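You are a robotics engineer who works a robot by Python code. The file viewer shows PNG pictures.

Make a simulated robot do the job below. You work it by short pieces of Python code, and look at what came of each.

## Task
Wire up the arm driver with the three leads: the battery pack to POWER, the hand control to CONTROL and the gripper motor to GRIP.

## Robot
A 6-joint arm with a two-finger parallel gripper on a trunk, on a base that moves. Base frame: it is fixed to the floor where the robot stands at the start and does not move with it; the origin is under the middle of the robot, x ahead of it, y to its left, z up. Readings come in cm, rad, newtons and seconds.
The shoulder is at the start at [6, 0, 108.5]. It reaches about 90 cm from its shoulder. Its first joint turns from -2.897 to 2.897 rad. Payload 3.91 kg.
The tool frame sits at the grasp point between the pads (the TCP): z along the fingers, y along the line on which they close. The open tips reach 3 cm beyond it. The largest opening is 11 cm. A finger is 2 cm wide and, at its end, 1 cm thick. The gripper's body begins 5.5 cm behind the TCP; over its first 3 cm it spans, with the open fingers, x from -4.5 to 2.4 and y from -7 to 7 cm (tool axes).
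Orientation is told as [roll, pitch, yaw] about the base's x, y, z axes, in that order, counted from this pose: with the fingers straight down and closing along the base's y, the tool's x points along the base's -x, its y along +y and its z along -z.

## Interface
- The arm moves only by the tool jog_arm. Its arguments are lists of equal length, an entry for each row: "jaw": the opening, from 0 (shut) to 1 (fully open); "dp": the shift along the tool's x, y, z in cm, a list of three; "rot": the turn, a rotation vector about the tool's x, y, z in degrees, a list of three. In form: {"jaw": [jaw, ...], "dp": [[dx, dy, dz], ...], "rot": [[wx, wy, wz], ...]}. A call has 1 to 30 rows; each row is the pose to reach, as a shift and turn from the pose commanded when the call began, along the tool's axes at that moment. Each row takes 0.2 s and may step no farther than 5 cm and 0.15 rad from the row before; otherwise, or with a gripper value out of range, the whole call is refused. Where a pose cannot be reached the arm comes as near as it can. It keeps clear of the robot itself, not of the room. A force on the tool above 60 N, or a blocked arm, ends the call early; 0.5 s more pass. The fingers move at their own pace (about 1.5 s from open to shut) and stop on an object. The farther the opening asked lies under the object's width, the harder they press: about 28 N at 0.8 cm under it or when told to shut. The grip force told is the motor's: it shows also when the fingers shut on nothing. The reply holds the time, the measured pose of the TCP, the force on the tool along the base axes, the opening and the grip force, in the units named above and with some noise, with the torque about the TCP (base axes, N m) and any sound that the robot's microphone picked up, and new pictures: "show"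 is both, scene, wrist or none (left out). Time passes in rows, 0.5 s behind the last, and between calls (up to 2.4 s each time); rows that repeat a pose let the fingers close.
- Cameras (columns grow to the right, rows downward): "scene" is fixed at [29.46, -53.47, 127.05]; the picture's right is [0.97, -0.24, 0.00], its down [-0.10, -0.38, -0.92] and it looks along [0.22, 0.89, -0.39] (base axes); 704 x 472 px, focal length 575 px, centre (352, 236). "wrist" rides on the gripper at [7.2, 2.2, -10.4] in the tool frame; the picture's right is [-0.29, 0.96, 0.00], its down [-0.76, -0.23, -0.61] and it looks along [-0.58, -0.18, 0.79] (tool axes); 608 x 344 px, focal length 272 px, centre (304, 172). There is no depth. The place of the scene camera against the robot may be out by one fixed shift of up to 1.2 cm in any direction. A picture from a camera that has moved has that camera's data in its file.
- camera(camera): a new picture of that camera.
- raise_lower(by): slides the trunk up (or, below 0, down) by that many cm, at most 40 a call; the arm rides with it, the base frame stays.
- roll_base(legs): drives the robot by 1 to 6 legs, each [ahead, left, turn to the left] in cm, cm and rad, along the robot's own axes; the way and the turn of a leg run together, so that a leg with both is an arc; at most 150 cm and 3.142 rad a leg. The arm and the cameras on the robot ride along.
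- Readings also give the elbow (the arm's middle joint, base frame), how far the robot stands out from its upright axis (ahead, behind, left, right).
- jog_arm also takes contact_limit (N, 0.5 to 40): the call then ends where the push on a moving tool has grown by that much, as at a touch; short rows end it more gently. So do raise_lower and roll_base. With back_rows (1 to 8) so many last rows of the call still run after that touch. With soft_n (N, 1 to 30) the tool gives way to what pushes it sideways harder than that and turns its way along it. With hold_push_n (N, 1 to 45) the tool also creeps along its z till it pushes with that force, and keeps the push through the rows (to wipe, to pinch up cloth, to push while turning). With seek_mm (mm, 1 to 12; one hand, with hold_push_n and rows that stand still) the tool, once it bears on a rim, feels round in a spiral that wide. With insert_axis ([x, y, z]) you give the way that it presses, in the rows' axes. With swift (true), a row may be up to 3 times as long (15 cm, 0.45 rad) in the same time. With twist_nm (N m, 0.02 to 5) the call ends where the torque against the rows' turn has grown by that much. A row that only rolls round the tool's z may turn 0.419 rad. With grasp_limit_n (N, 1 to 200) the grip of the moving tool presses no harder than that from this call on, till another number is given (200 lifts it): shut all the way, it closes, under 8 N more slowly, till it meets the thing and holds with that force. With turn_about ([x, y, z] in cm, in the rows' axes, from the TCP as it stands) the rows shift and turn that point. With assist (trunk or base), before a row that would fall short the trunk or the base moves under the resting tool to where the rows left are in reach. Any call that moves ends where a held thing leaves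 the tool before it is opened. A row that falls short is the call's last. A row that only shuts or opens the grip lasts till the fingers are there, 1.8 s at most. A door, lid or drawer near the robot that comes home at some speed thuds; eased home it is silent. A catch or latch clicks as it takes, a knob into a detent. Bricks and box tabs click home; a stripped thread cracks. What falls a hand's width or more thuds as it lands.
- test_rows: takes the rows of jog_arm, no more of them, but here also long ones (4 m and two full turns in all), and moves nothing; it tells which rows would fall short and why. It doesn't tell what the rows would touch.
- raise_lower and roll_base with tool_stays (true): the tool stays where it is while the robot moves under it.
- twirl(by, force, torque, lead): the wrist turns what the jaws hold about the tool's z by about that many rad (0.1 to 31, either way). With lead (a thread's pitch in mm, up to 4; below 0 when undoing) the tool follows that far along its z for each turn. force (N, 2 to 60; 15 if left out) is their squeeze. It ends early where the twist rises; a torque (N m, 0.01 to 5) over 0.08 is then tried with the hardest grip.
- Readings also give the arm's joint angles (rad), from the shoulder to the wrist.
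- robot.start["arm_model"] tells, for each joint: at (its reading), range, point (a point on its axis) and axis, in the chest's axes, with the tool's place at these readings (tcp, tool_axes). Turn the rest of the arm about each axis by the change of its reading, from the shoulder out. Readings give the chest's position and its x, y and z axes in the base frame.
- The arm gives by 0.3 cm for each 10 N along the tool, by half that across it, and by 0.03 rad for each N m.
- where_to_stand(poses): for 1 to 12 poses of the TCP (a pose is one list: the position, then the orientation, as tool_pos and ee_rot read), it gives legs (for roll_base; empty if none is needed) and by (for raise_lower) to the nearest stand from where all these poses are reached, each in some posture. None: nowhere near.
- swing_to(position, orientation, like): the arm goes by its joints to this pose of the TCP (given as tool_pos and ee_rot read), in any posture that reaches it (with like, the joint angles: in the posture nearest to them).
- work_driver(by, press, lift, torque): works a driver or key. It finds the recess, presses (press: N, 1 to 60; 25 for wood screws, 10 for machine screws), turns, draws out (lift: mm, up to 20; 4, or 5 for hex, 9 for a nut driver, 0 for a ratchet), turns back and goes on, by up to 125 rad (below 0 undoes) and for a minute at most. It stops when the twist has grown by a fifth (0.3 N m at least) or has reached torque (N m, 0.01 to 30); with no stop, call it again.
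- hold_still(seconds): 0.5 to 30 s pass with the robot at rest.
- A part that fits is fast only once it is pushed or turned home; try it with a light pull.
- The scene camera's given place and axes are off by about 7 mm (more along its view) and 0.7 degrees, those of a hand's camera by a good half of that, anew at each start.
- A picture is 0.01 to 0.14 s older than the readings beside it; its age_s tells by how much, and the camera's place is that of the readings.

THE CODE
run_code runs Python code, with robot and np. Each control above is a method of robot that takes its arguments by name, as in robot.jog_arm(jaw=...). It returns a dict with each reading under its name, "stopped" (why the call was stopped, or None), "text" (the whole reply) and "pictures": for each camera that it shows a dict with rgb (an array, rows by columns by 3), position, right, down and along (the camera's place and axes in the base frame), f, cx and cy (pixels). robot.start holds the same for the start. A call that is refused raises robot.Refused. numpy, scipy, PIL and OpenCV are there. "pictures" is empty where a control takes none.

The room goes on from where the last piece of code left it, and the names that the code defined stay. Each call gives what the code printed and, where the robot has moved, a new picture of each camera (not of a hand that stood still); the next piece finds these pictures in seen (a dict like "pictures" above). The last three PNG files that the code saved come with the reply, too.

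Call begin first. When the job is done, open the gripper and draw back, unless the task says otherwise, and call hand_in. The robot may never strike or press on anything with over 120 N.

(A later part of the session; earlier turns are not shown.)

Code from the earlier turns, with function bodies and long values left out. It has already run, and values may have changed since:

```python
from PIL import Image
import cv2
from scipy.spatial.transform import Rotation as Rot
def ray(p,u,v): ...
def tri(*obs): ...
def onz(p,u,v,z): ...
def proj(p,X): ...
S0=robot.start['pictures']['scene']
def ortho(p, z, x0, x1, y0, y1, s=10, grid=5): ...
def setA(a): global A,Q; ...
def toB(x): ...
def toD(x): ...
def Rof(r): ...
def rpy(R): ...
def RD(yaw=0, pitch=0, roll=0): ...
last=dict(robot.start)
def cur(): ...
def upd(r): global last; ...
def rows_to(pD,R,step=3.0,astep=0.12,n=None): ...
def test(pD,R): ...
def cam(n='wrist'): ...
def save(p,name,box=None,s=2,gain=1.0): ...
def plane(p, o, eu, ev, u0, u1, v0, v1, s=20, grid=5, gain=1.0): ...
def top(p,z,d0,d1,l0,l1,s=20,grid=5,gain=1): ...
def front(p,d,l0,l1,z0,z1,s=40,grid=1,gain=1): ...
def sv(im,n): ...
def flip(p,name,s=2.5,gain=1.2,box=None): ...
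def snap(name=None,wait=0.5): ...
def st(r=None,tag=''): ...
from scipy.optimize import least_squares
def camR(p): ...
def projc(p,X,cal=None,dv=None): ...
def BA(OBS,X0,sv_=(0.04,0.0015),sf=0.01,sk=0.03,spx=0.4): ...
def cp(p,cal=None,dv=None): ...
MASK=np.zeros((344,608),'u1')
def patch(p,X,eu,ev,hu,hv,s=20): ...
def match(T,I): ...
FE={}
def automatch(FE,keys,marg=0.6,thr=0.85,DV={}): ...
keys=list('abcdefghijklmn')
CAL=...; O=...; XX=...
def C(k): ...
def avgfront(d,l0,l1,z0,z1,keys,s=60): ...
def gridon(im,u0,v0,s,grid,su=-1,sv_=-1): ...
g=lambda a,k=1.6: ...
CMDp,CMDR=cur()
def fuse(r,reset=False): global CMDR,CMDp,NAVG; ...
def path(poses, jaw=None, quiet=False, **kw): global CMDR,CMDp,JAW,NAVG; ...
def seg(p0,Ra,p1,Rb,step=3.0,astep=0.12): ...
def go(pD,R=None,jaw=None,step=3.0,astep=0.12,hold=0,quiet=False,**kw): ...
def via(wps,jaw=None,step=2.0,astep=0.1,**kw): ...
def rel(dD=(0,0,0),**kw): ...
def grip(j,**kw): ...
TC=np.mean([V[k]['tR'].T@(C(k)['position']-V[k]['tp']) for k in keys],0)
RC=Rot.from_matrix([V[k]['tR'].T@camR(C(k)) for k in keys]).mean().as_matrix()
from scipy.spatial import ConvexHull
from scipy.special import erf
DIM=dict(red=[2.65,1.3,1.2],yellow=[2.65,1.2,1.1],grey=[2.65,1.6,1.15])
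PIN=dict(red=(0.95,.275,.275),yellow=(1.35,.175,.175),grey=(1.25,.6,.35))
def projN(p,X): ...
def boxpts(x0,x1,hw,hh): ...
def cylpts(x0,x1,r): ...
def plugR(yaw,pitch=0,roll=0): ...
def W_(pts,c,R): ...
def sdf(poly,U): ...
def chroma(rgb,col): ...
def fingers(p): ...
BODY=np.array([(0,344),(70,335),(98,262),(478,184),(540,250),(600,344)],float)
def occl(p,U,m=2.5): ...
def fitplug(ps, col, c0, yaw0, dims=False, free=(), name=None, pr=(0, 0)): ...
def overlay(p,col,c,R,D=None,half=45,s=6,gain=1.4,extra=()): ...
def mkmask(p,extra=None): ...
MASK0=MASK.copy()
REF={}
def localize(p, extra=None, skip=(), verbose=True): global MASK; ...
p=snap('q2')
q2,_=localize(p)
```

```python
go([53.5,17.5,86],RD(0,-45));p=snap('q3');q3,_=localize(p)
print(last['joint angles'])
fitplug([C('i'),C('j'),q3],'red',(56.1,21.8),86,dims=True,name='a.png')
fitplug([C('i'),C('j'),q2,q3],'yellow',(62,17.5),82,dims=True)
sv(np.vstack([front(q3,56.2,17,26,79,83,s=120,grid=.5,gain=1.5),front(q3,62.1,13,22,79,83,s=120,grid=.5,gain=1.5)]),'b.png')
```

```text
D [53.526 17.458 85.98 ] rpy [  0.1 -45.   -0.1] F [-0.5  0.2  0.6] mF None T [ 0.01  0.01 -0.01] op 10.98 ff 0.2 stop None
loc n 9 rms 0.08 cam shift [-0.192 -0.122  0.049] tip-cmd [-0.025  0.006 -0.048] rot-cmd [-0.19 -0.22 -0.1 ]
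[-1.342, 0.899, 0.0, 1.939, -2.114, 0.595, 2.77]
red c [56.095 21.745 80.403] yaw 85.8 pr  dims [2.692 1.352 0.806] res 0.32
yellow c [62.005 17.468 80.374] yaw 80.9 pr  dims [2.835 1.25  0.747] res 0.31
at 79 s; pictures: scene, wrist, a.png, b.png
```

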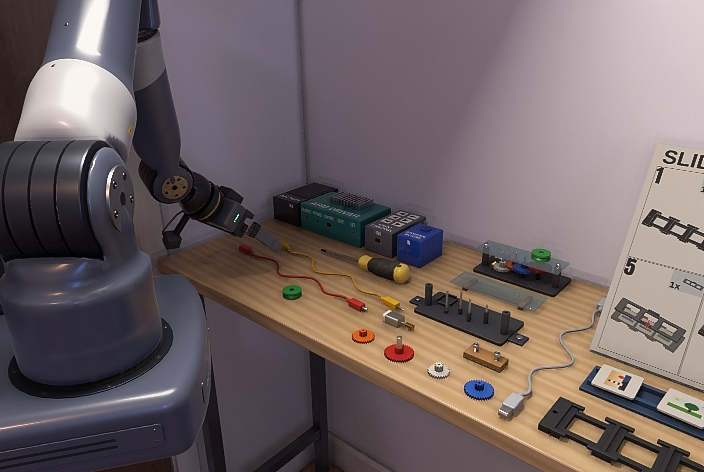

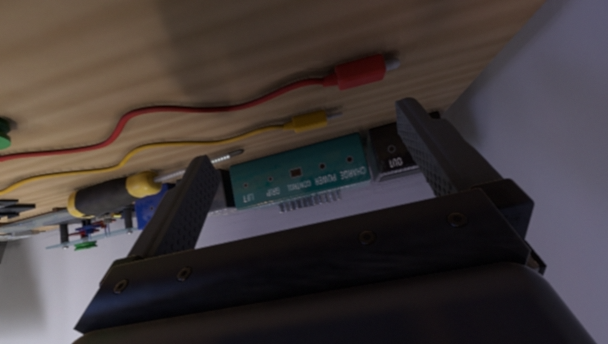

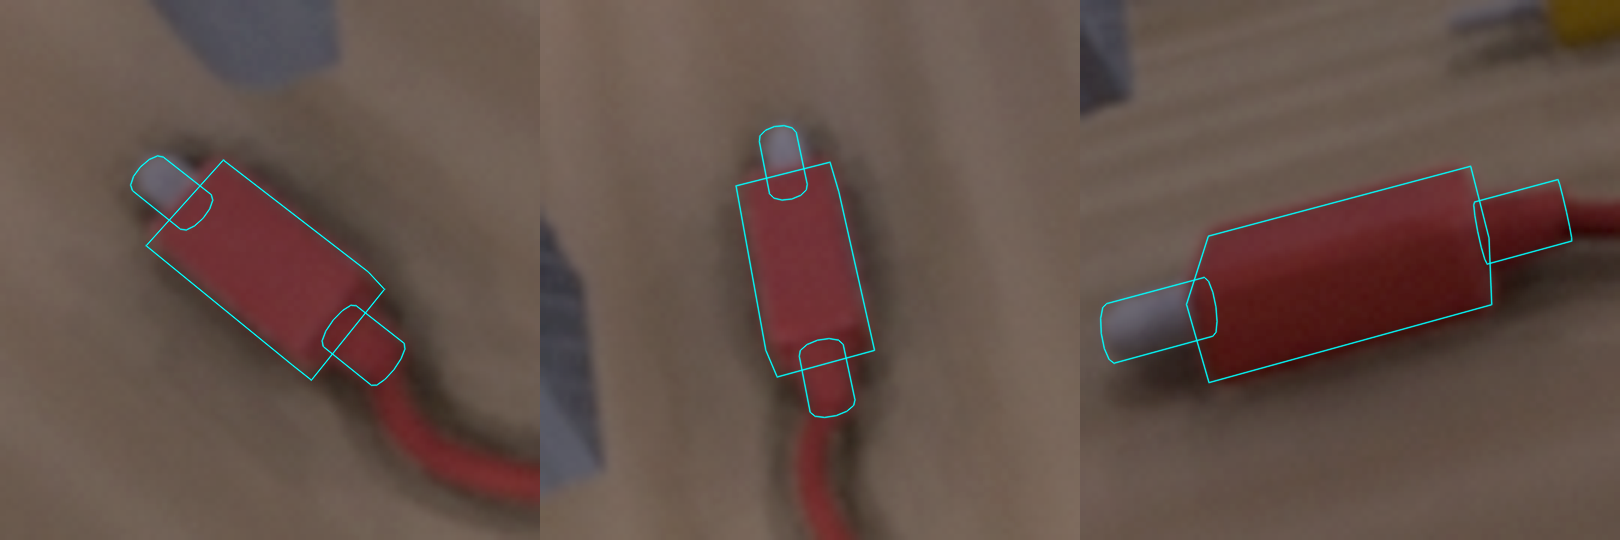

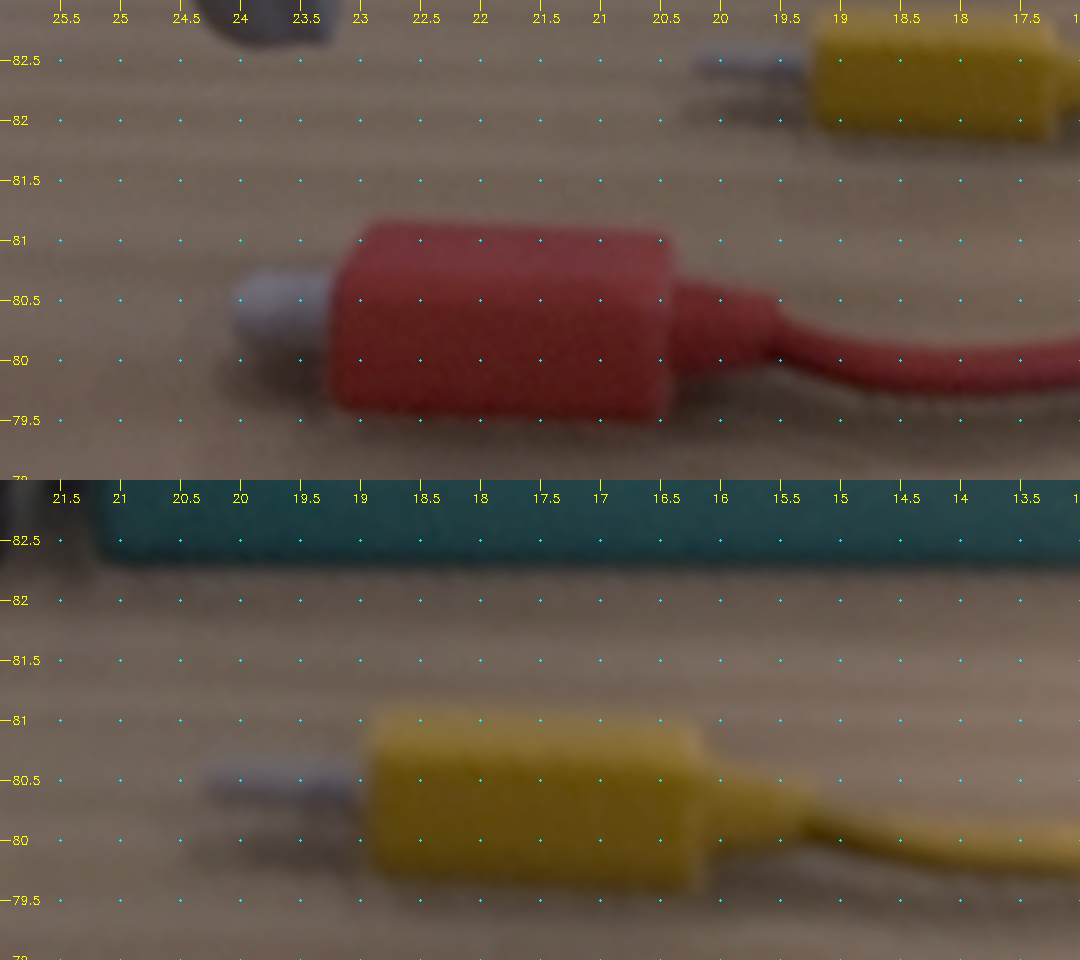

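```python
DIM=dict(red=[2.7,1.33,0.85],yellow=[2.75,1.22,0.82],grey=[2.7,1.55,1.0])
go([58,16,92],RD(0,-25));go([60,16,92],RD(0,0));print(last['joint angles'])
def fwd(yaw): return np.array([np.cos(np.radians(yaw)),np.sin(np.radians(yaw)),0])
c,yaw=fitplug([C('i'),C('j'),q2],'yellow',(62,17.5),82)
BACK=0.2
g_=c-BACK*fwd(yaw)
go([g_[0],g_[1],90],RD(yaw),jaw=0.3)
go([g_[0],g_[1],85.2],RD(yaw))
p=snap('y1');q=cp(p)
c2,yaw2=fitplug([q],'yellow',c[:2],yaw,name='a.png')
```

```text
D [57.889 16.11  92.14 ] rpy [  0.1 -25.3   0.1] F [-0.3 -0.6 -0.9] mF None T [0.01 0.   0.01] op 10.98 ff 0.0 stop None
 D [59.962 15.984 92.   ] rpy [0.1 0.1 0. ] F [-0.4 -0.4 -0.2] mF None T [-0.01 -0.01  0.02] op 10.98 ff 0.1 stop None
[-1.035, 0.848, 0.0, 1.356, 0.002, 0.937, 0.433]
yellow c [62.004 17.496 80.41 ] yaw 80.9 pr  dims  res 0.28
 D [62.013 17.256 89.92 ] rpy [-0.1  0.  80.9] F [0.2 1.2 0.2] mF None T [ 0.01  0.   -0.01] op 3.25 ff 0.0 stop None
 D [62.052 17.205 85.17 ] rpy [-0.   0.1 80.7] F [ 0.5 -0.2 -0.2] mF None T [ 0.03 -0.01 -0.02] op 3.25 ff 0.1 stop None
yellow c [61.959 17.369 80.41 ] yaw 80.7 pr  dims  res 0.31
at 85 s; pictures: scene, wrist, a.png
```

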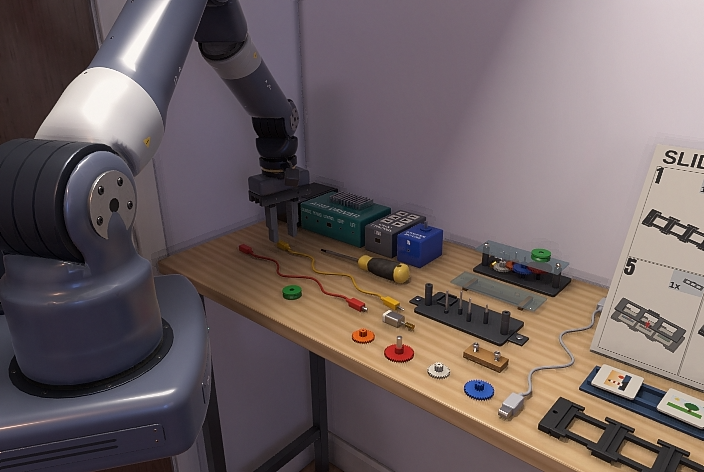

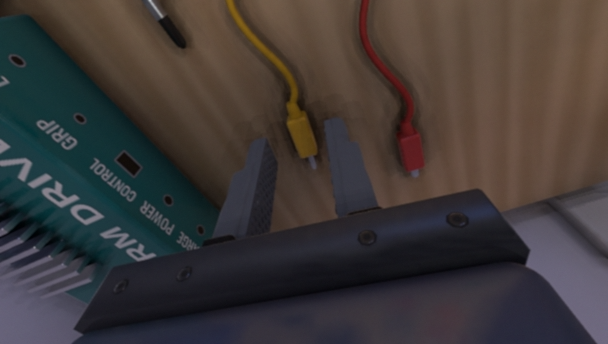

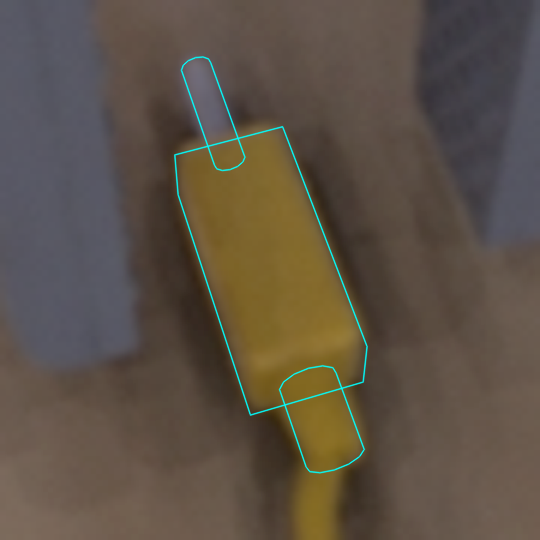

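```python
go([g_[0],g_[1],83.5],RD(yaw),step=1)
go([g_[0],g_[1],83.08],RD(yaw),step=0.1,contact_limit=3,hold=2)
grip(0.0);
pa=snap('y2');st()
rel((0,0,2.3),step=0.7)
pb=snap('y3');st()
def toolfit(p,col,c0=(0.2,0,-2.66),free=('z',),name=None):
    pass
c3=toD(CMDp)+BACK*fwd(yaw)+[0,0,-2.66]
sv(np.hstack([overlay(cp(pa),'yellow',c,plugR(yaw),half=55,s=5),overlay(cp(pb),'yellow',c3,plugR(yaw),half=55,s=5)]),'a.png')
```

```text
D [61.946 17.193 83.59 ] rpy [-0.1  0.1 80.7] F [ 0.3  0.2 -1.1] mF None T [-0.01  0.01  0.01] op 3.25 ff 0.1 stop None
 D [62.027 17.222 83.08 ] rpy [-0.1  0.1 80.7] F [-0.3 -0.1  0. ] mF [ 0.3  0.1 -0.1] T [-0.01  0.02 -0.02] op 3.25 ff 0.2 stop None
 D [62.082 17.233 83.06 ] rpy [-0.   0.1 80.7] F [-0.1  0.3  0.1] mF [-0.   0.1  0.2] T [-0.03 -0.01 -0.03] op 1.09 ff 28.0 stop None
 D [62.082 17.233 83.06 ] rpy [-0.   0.1 80.7] F [ 0.8 -0.1 -0.3] mF [-0.1 -0.1  0.2] T [-0.01  0.01 -0.01] op 1.09 ff 28.6 stop None
 D [62.093 17.213 85.4  ] rpy [-0.   0.1 80.7] F [ 0.3  0.1 -1. ] mF None T [-0.   -0.04  0.01] op 1.09 ff 28.3 stop None
 D [62.11  17.202 85.42 ] rpy [-0.   0.1 80.7] F [-0.6 -0.1 -0.5] mF [0.2 0.  0.4] T [0.01 0.01 0.03] op 1.09 ff 27.9 stop None
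at 90 s; pictures: scene, wrist, a.png
```

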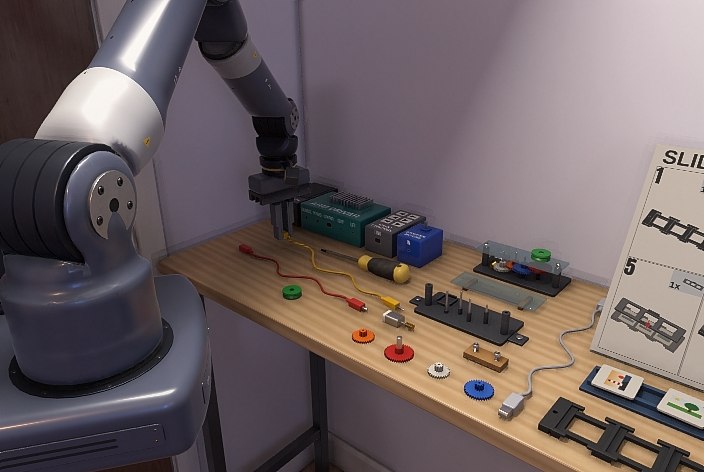

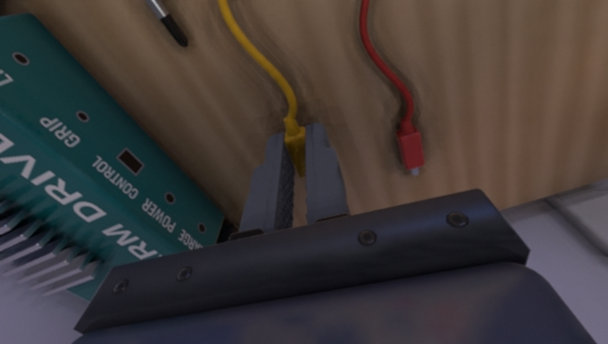

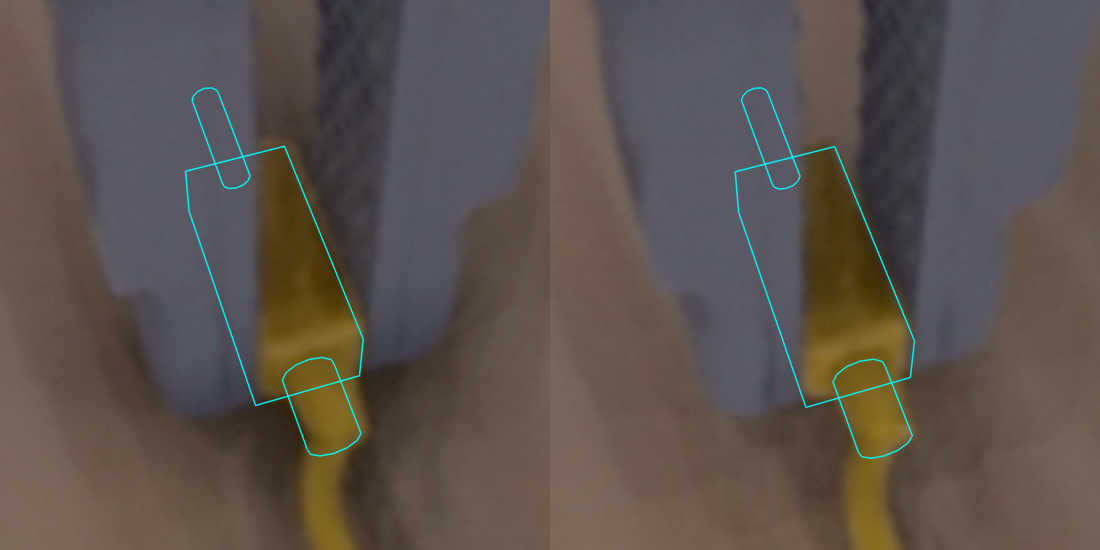

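```python
via([([62,16,88],RD(78)),([62,11,88],RD(70))],step=0.8)
p=snap('y4');S=cam('scene');save(S,'a.png',box=(220,180,440,330),s=5,gain=1.2)
```

```text
D [61.945 10.957 87.88 ] rpy [ 0.1 -0.4 70. ] F [ 0.8 -0.3 -0.3] mF None T [-0.01 -0.   -0.01] op 1.09 ff 28.1 stop None
at 93 s; pictures: scene, wrist, a.png
```

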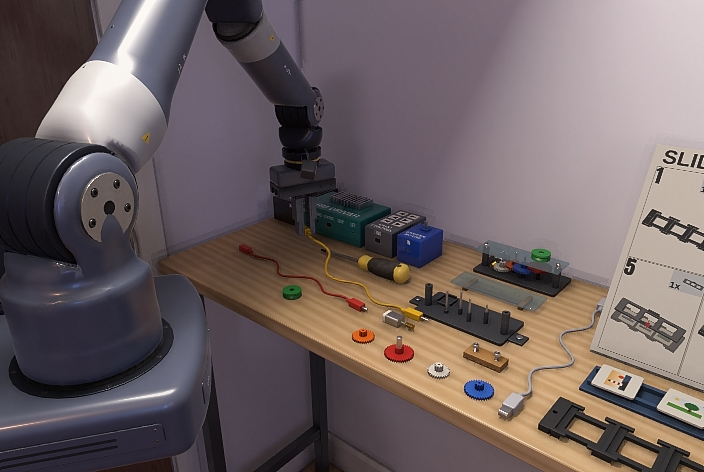

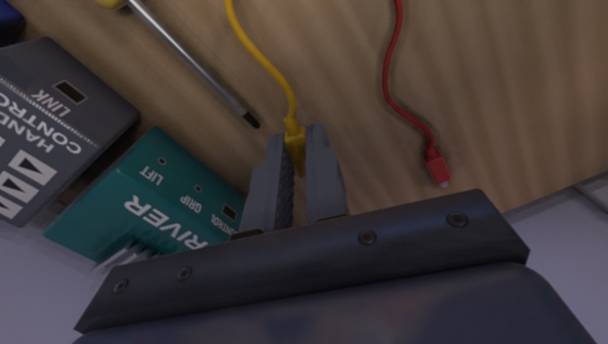

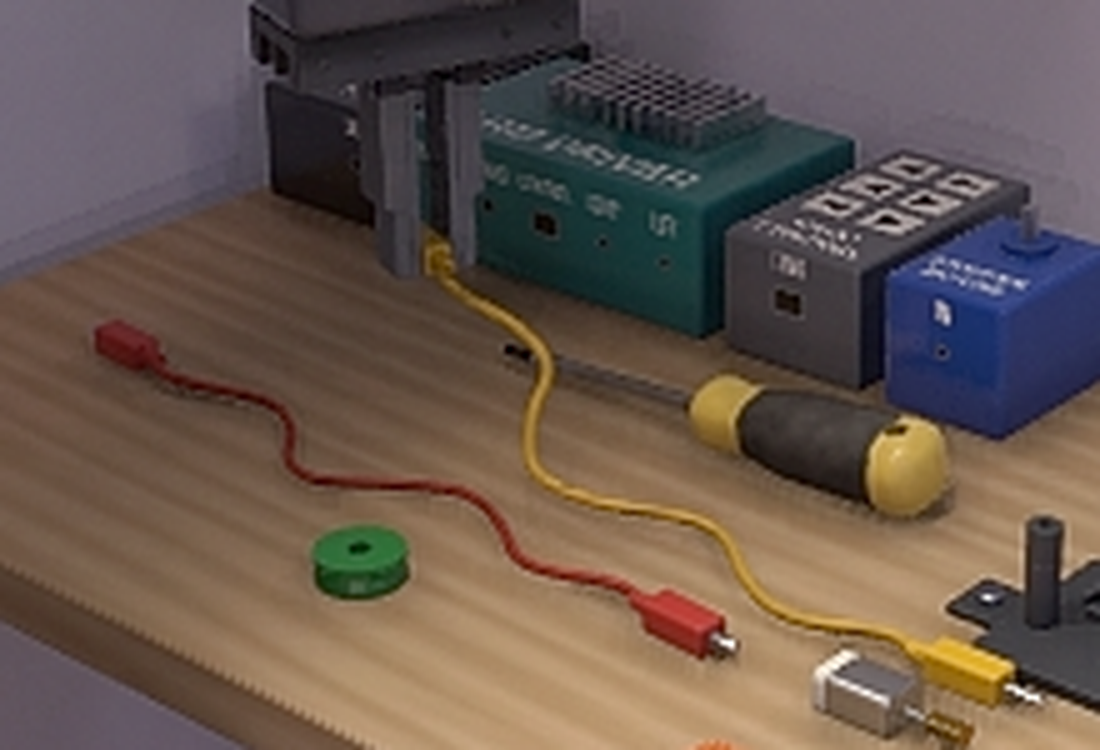

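```python
def scn(name='a.png',box=(150,170,480,380),s=4,gain=1.2):
    S=cam('scene');save(S,name,box=box,s=s,gain=gain);return S
S1=cam('scene')
via([([62,18,88],RD(75))],step=0.8);S2=cam('scene')
via([([64,16,88],RD(40))],step=0.8,astep=0.08);S3=cam('scene')
def tile(Ss,box=(200,180,460,340),s=2.7,cols=2,gain=1.2):
    ims=[np.array(Image.fromarray(S['rgb']).crop(box).resize((int((box[2]-box[0])*s),int((box[3]-box[1])*s)),Image.LANCZOS)) for S in Ss]
    while len(ims)%cols: ims.append(ims[0]*0)
    return (255*(np.vstack([np.hstack(ims[i:i+cols]) for i in range(0,len(ims),cols)])/255.)**(1/gain)).astype('u1')
sv(tile([S0,S1,S2,S3]),'a.png')
```

```text
D [62.003 17.894 87.88 ] rpy [ 0.2  0.1 74.9] F [-0.7  0.  -0.1] mF None T [-0.03  0.01 -0.03] op 1.09 ff 27.7 stop None
 D [64.115 15.97  87.93 ] rpy [-0.2  0.1 39.9] F [-0.2 -0.5  0.3] mF None T [ 0.02  0.02 -0.01] op 1.09 ff 27.5 stop None
at 98 s; pictures: scene, wrist, a.png
```

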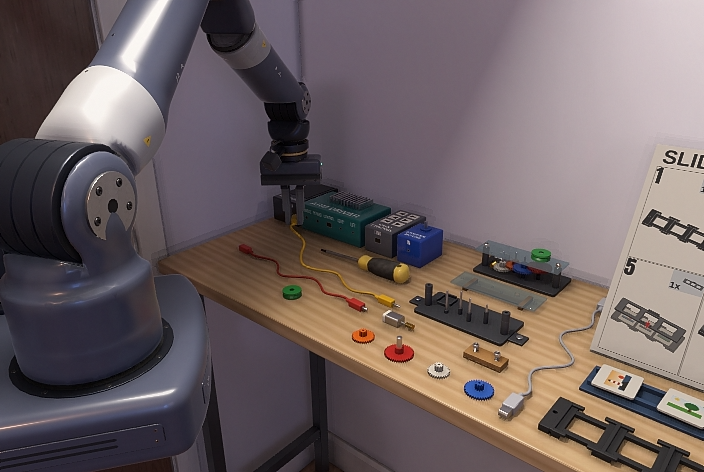

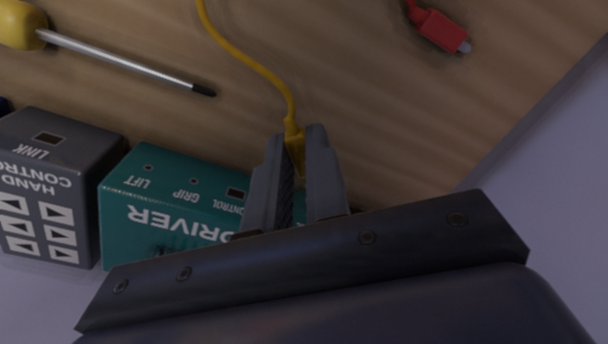

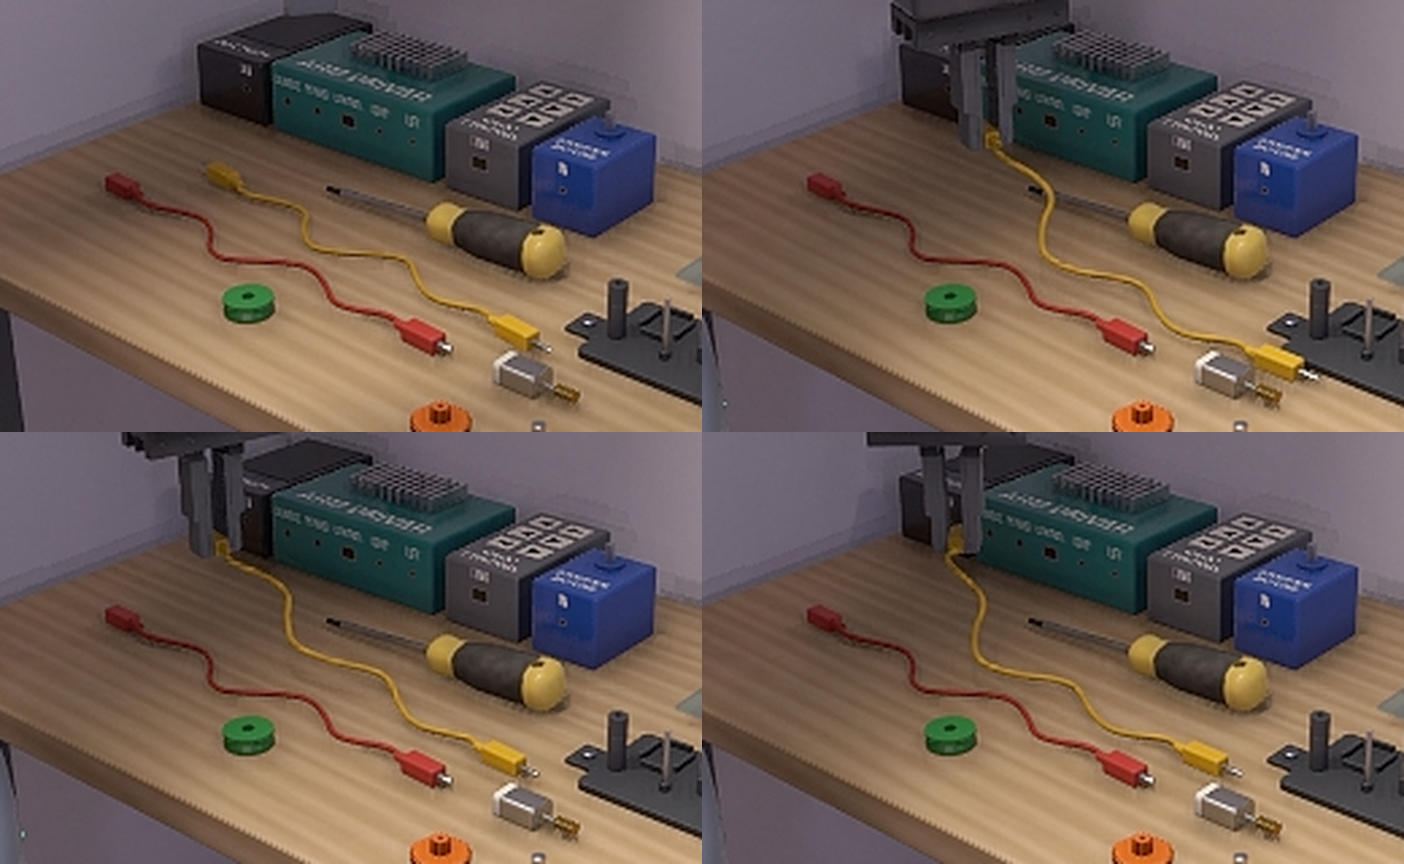

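```python
via([([63.5,12.5,86.5],RD(30))],step=0.6,astep=0.08);S1=cam('scene')
via([([63,9.5,86],RD(30))],step=0.6,astep=0.08);S2=cam('scene')
sv(tile([S1,S2]),'a.png')
```

```text
D [63.466 12.448 86.44 ] rpy [-0.   0.2 30.1] F [-0.3 -0.2 -0.1] mF None T [ 0.02 -0.02 -0.01] op 1.09 ff 27.8 stop None
 D [63.01   9.558 86.   ] rpy [ 0.   0.2 30.3] F [0.5 0.6 0. ] mF None T [ 0.01  0.   -0.02] op 1.09 ff 28.4 stop None
at 101 s; pictures: scene, wrist, a.png
```

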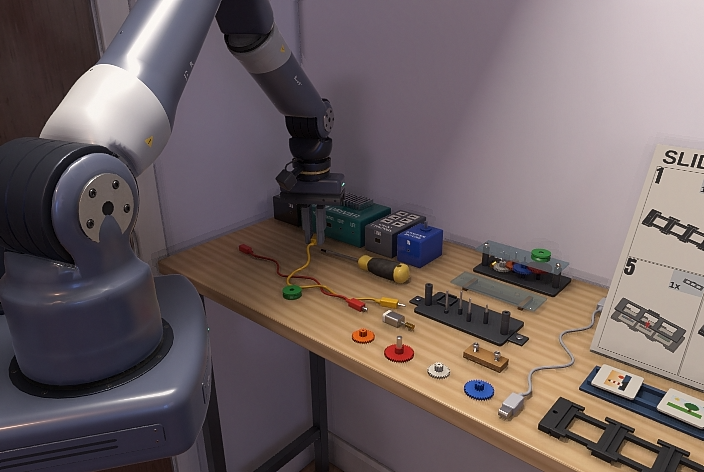

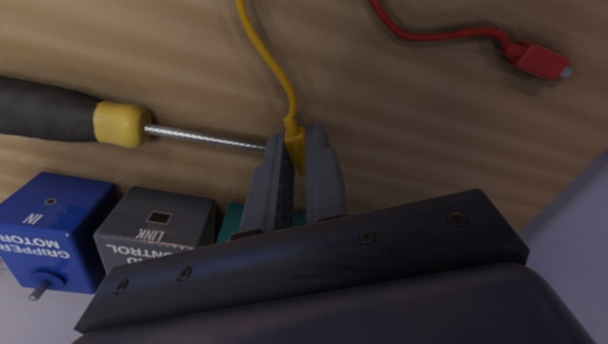

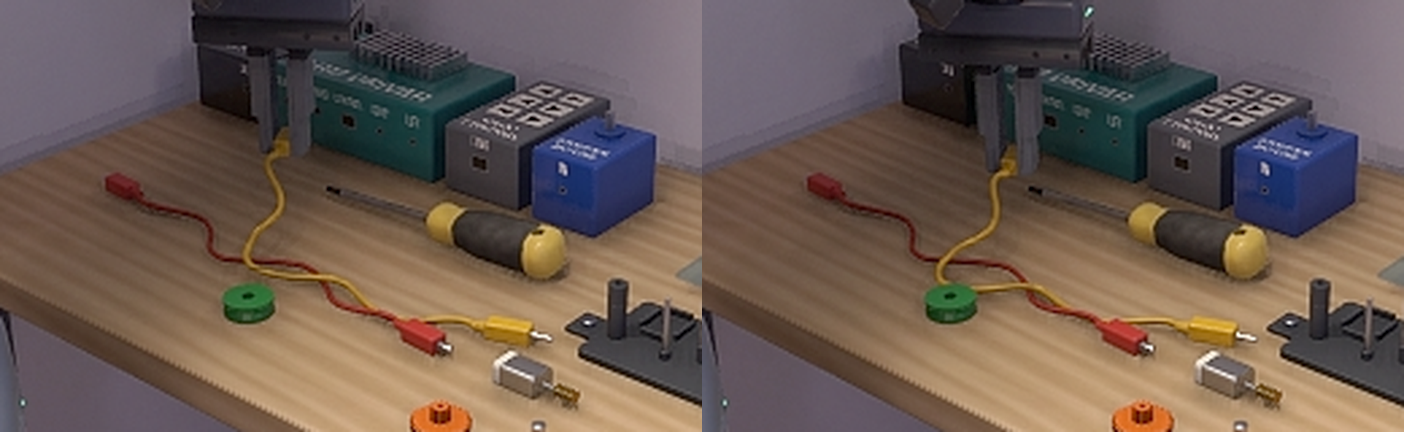

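```python
save(S2,'b.png',box=(270,255,410,325),s=9,gain=1.2)
via([([63.5,14,87],RD(50)),([63,17,87],RD(80))],step=0.6,astep=0.08);S3=cam('scene')
via([([62.5,13,85],RD(85))],step=0.6,astep=0.08);S4=cam('scene')
sv(tile([S3,S4]),'a.png')
```

```text
D [63.144 16.976 87.05 ] rpy [ 0.  -0.2 80.1] F [ 1.1 -0.   0.4] mF None T [-0.02  0.01  0.01] op 1.09 ff 27.9 stop None
 D [62.377 13.087 84.98 ] rpy [-0.1  0.1 84.9] F [0.8 0.4 0.1] mF None T [ 0.01 -0.03 -0.03] op 1.09 ff 28.3 stop None
at 106 s; pictures: scene, wrist, b.png, a.png
```

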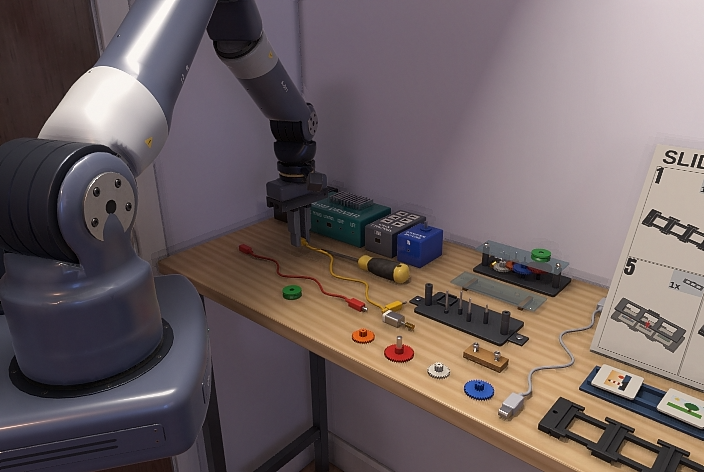

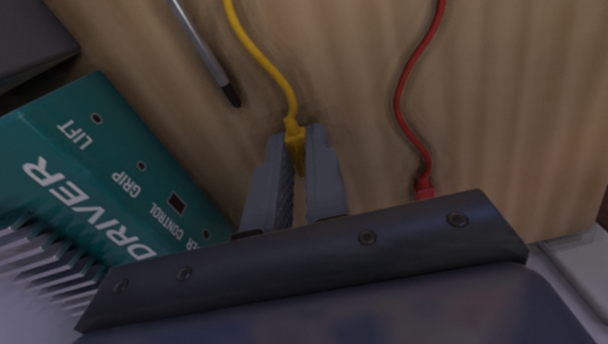

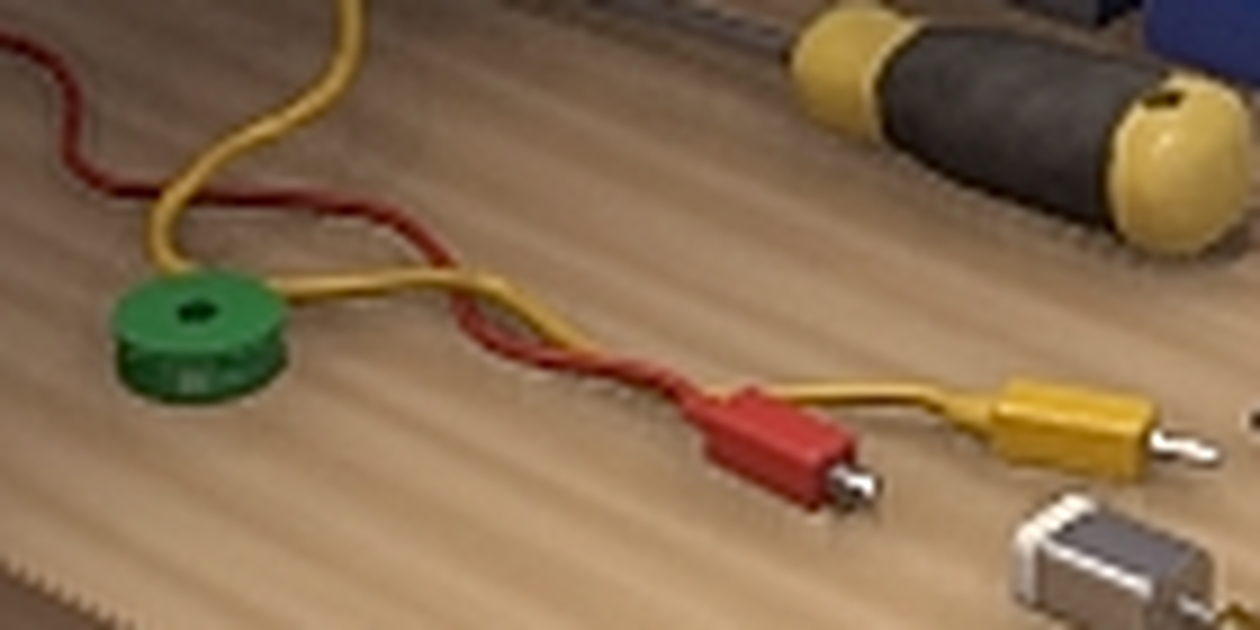

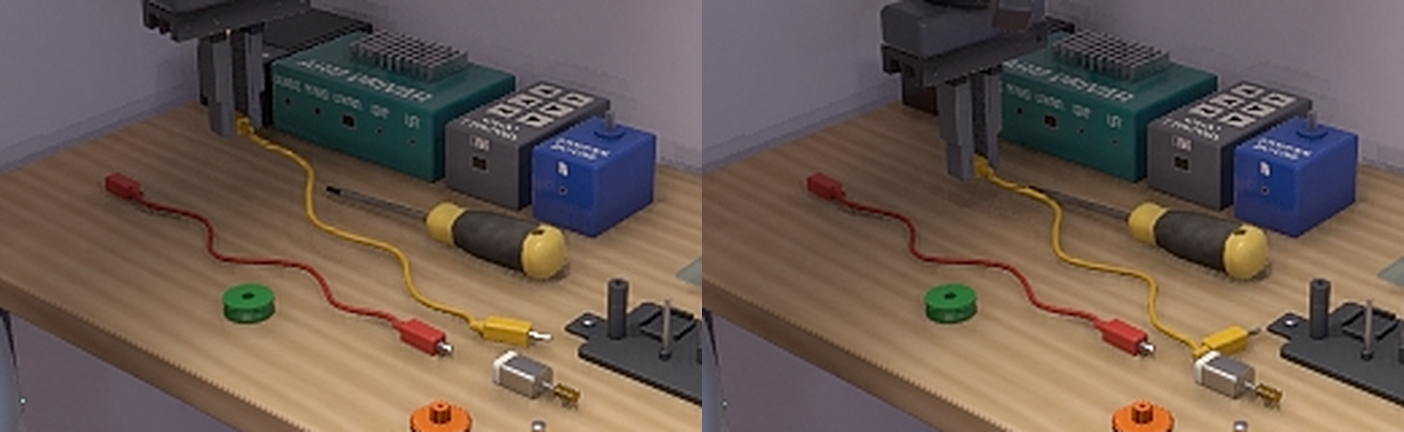

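```python
via([([62.5,14.5,85],RD(65)),([62,11.5,84.5],RD(60))],step=0.5,astep=0.08);S3=cam('scene')
via([([61.7,9.5,84],RD(62))],step=0.5,astep=0.08);S4=cam('scene')
sv(tile([S3,S4]),'a.png')
```

```text
D [62.071 11.441 84.48 ] rpy [ 0.1  0.1 60. ] F [-0.3  0.3 -0.6] mF None T [-0.01 -0.01  0.04] op 1.09 ff 27.9 stop None
 D [61.807  9.414 84.04 ] rpy [ 0.1 -0.2 62. ] F [ 0.6 -0.2 -0.4] mF None T [ 0.02 -0.02  0.02] op 1.09 ff 27.8 stop None
at 111 s; pictures: scene, wrist, a.png
```

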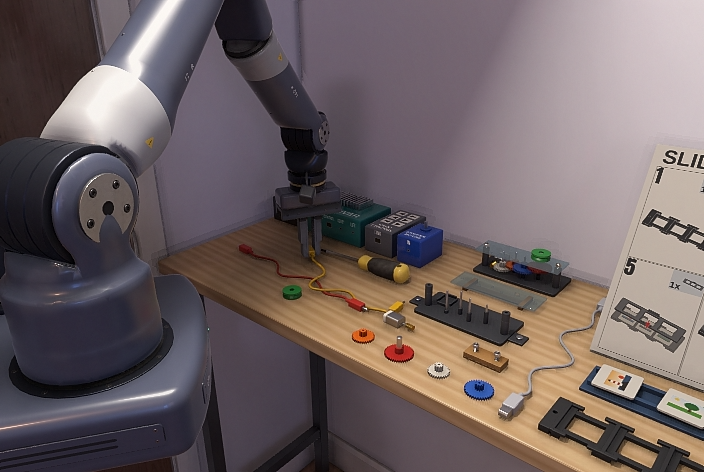

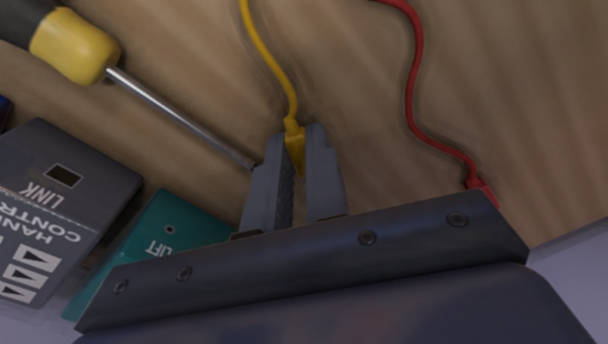

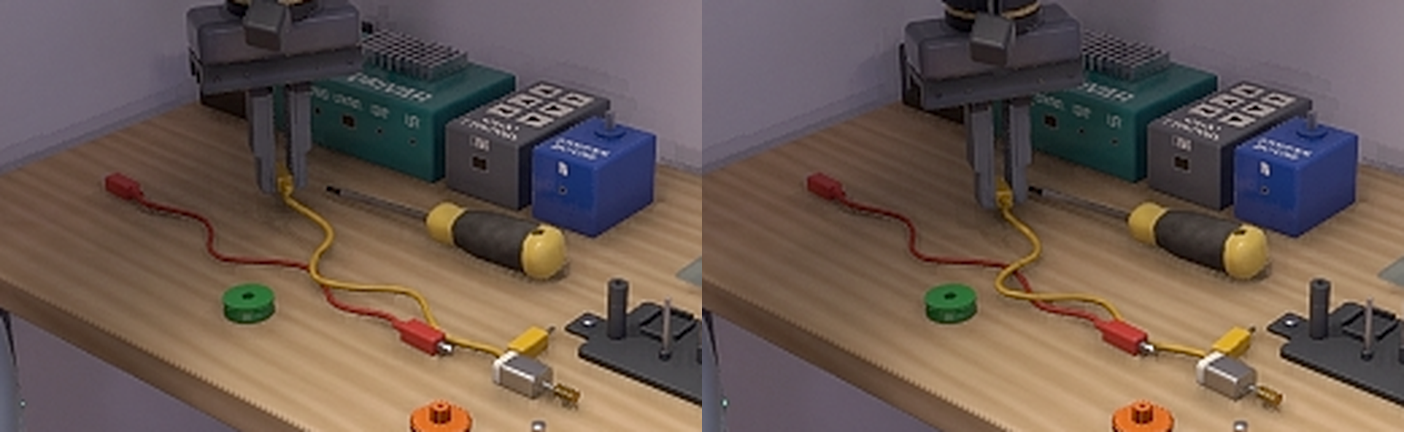

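```python
via([([62,11,84.5],RD(85)),([61.5,9.5,84],RD(100))],step=0.5,astep=0.08);S3=cam('scene')
sv(tile([S3],s=5,cols=1),'a.png')
```

```text
D [61.435  9.403 83.99 ] rpy [ -0.1   0.1 100. ] F [-0.6  1.2  0. ] mF None T [ 0.04 -0.01  0.02] op 1.09 ff 28.4 stop None
at 113 s; pictures: scene, wrist, a.png
```

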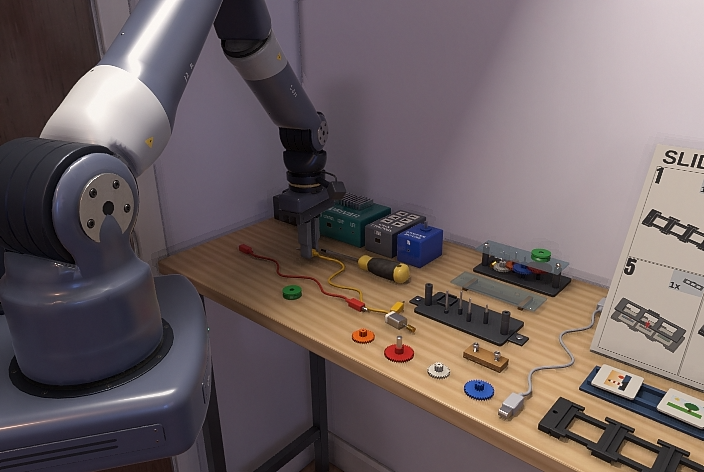

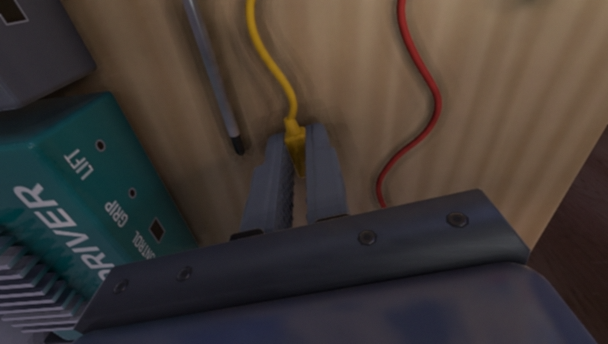

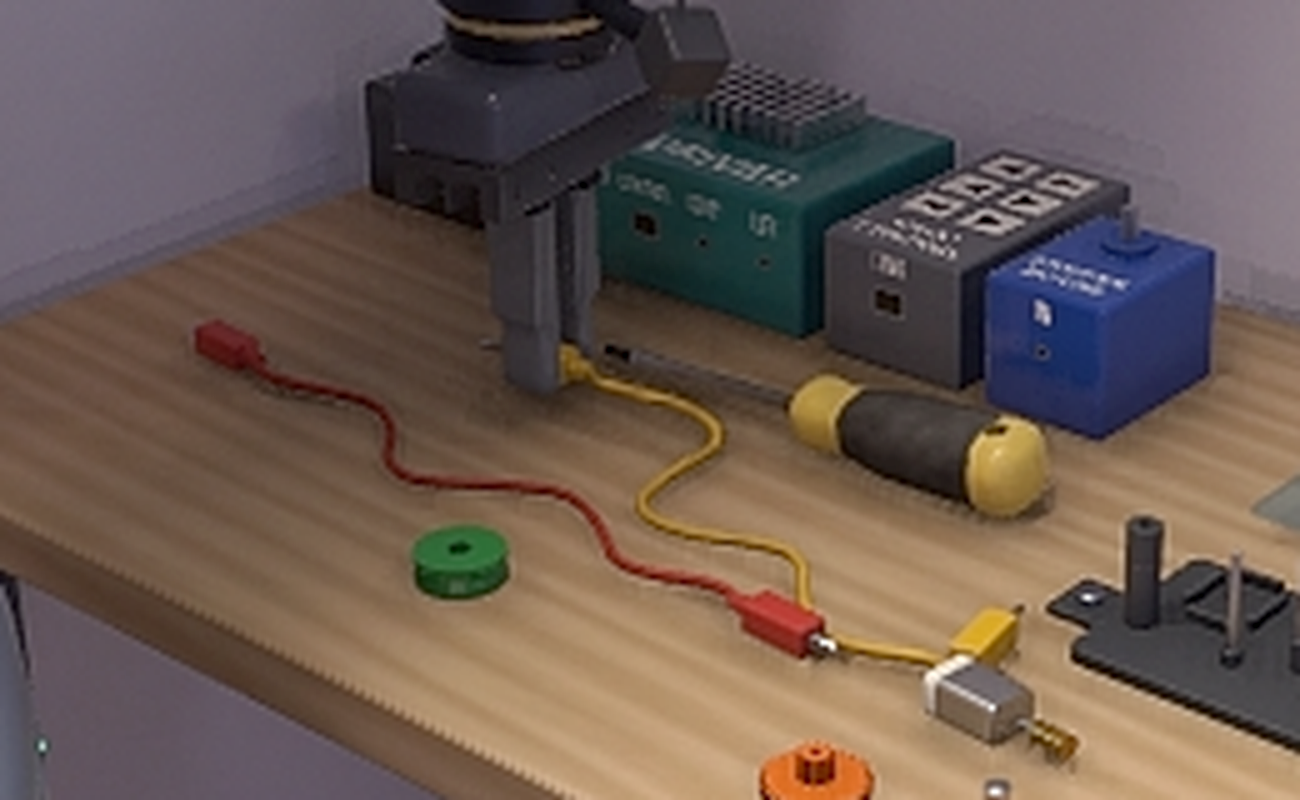

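```python
go([61.5,9.5,83.1],step=0.15,contact_limit=3)
grip(0.2);rel((0,0,5),step=1)
go([58,5,97],RD(10),jaw=1.0);p=snap('m1')
sv(top(cp(p),80.3,44,76,-24,32,s=24,grid=2,gain=1.3),'a.png')
```

```text
D [61.526  9.607 83.06 ] rpy [  0.    0.1 100. ] F [ 0.1  0.7 -0.1] mF None T [0.   0.   0.03] op 1.09 ff 28.0 stop None
 D [61.496  9.616 83.1  ] rpy [  0.    0.2 100. ] F [0.1 0.5 0.8] mF [0.2 0.2 0.2] T [-0.04  0.04  0.01] op 2.21 ff 0.0 stop None
 D [61.332  9.571 88.18 ] rpy [  0.    0.2 100. ] F [ 0.6 -0.4  0.3] mF None T [-0.01 -0.    0.02] op 2.21 ff 0.2 stop None
 D [57.841  4.932 97.05 ] rpy [-0.2  0.   9.9] F [0.3 0.6 0.1] mF None T [ 0.03  0.02 -0.03] op 10.98 ff 0.1 stop None
at 121 s; pictures: scene, wrist, a.png
```

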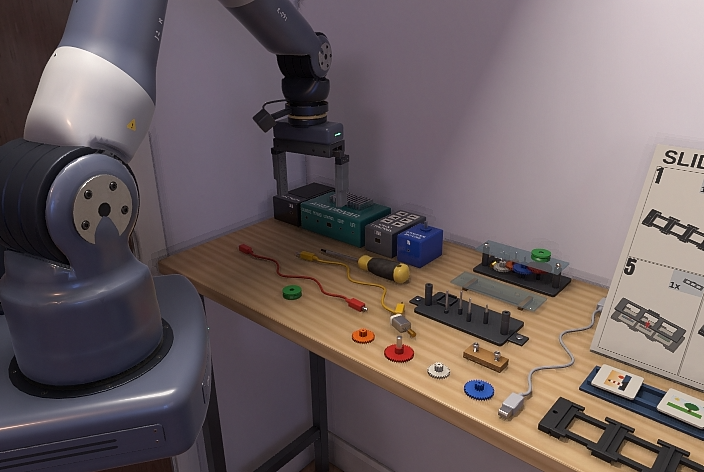

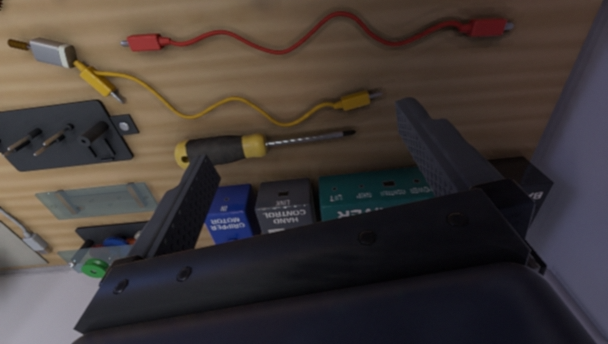

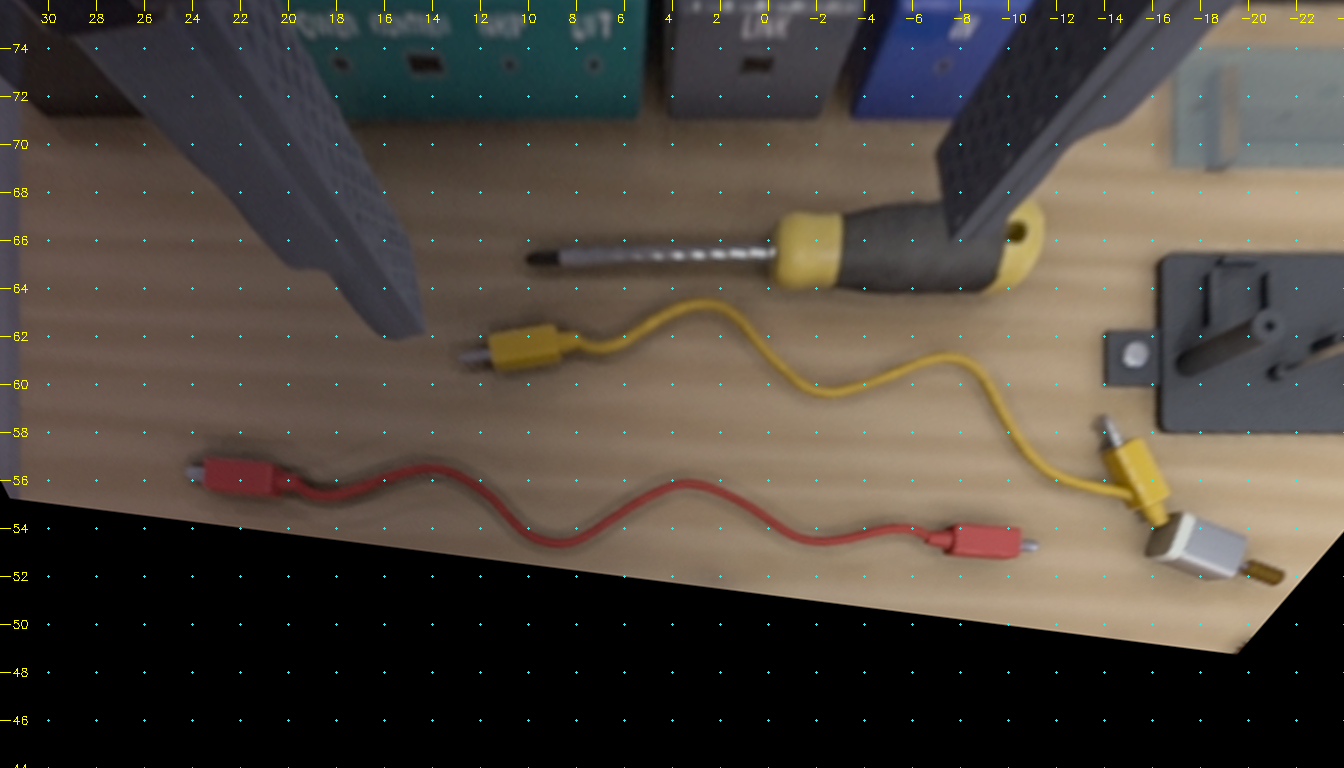

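```python
go([57,-13,92],RD(-88));p=snap('m2');p2=snap('m3',wait=4)
sv(np.hstack([top(C('n'),81.0,48,62,-24,-10,s=34,grid=1),top(cp(p),81.0,48,62,-24,-10,s=34,grid=1),top(cp(p2),81.0,48,62,-24,-10,s=34,grid=1)]),'a.png')
```

```text
D [ 57.022 -12.983  91.89 ] rpy [ -0.2   0.1 -88.3] F [ 1.  -0.5 -0.3] mF None T [-0.02 -0.01 -0.02] op 10.98 ff 0.0 stop None
at 129 s; pictures: scene, wrist, a.png
```

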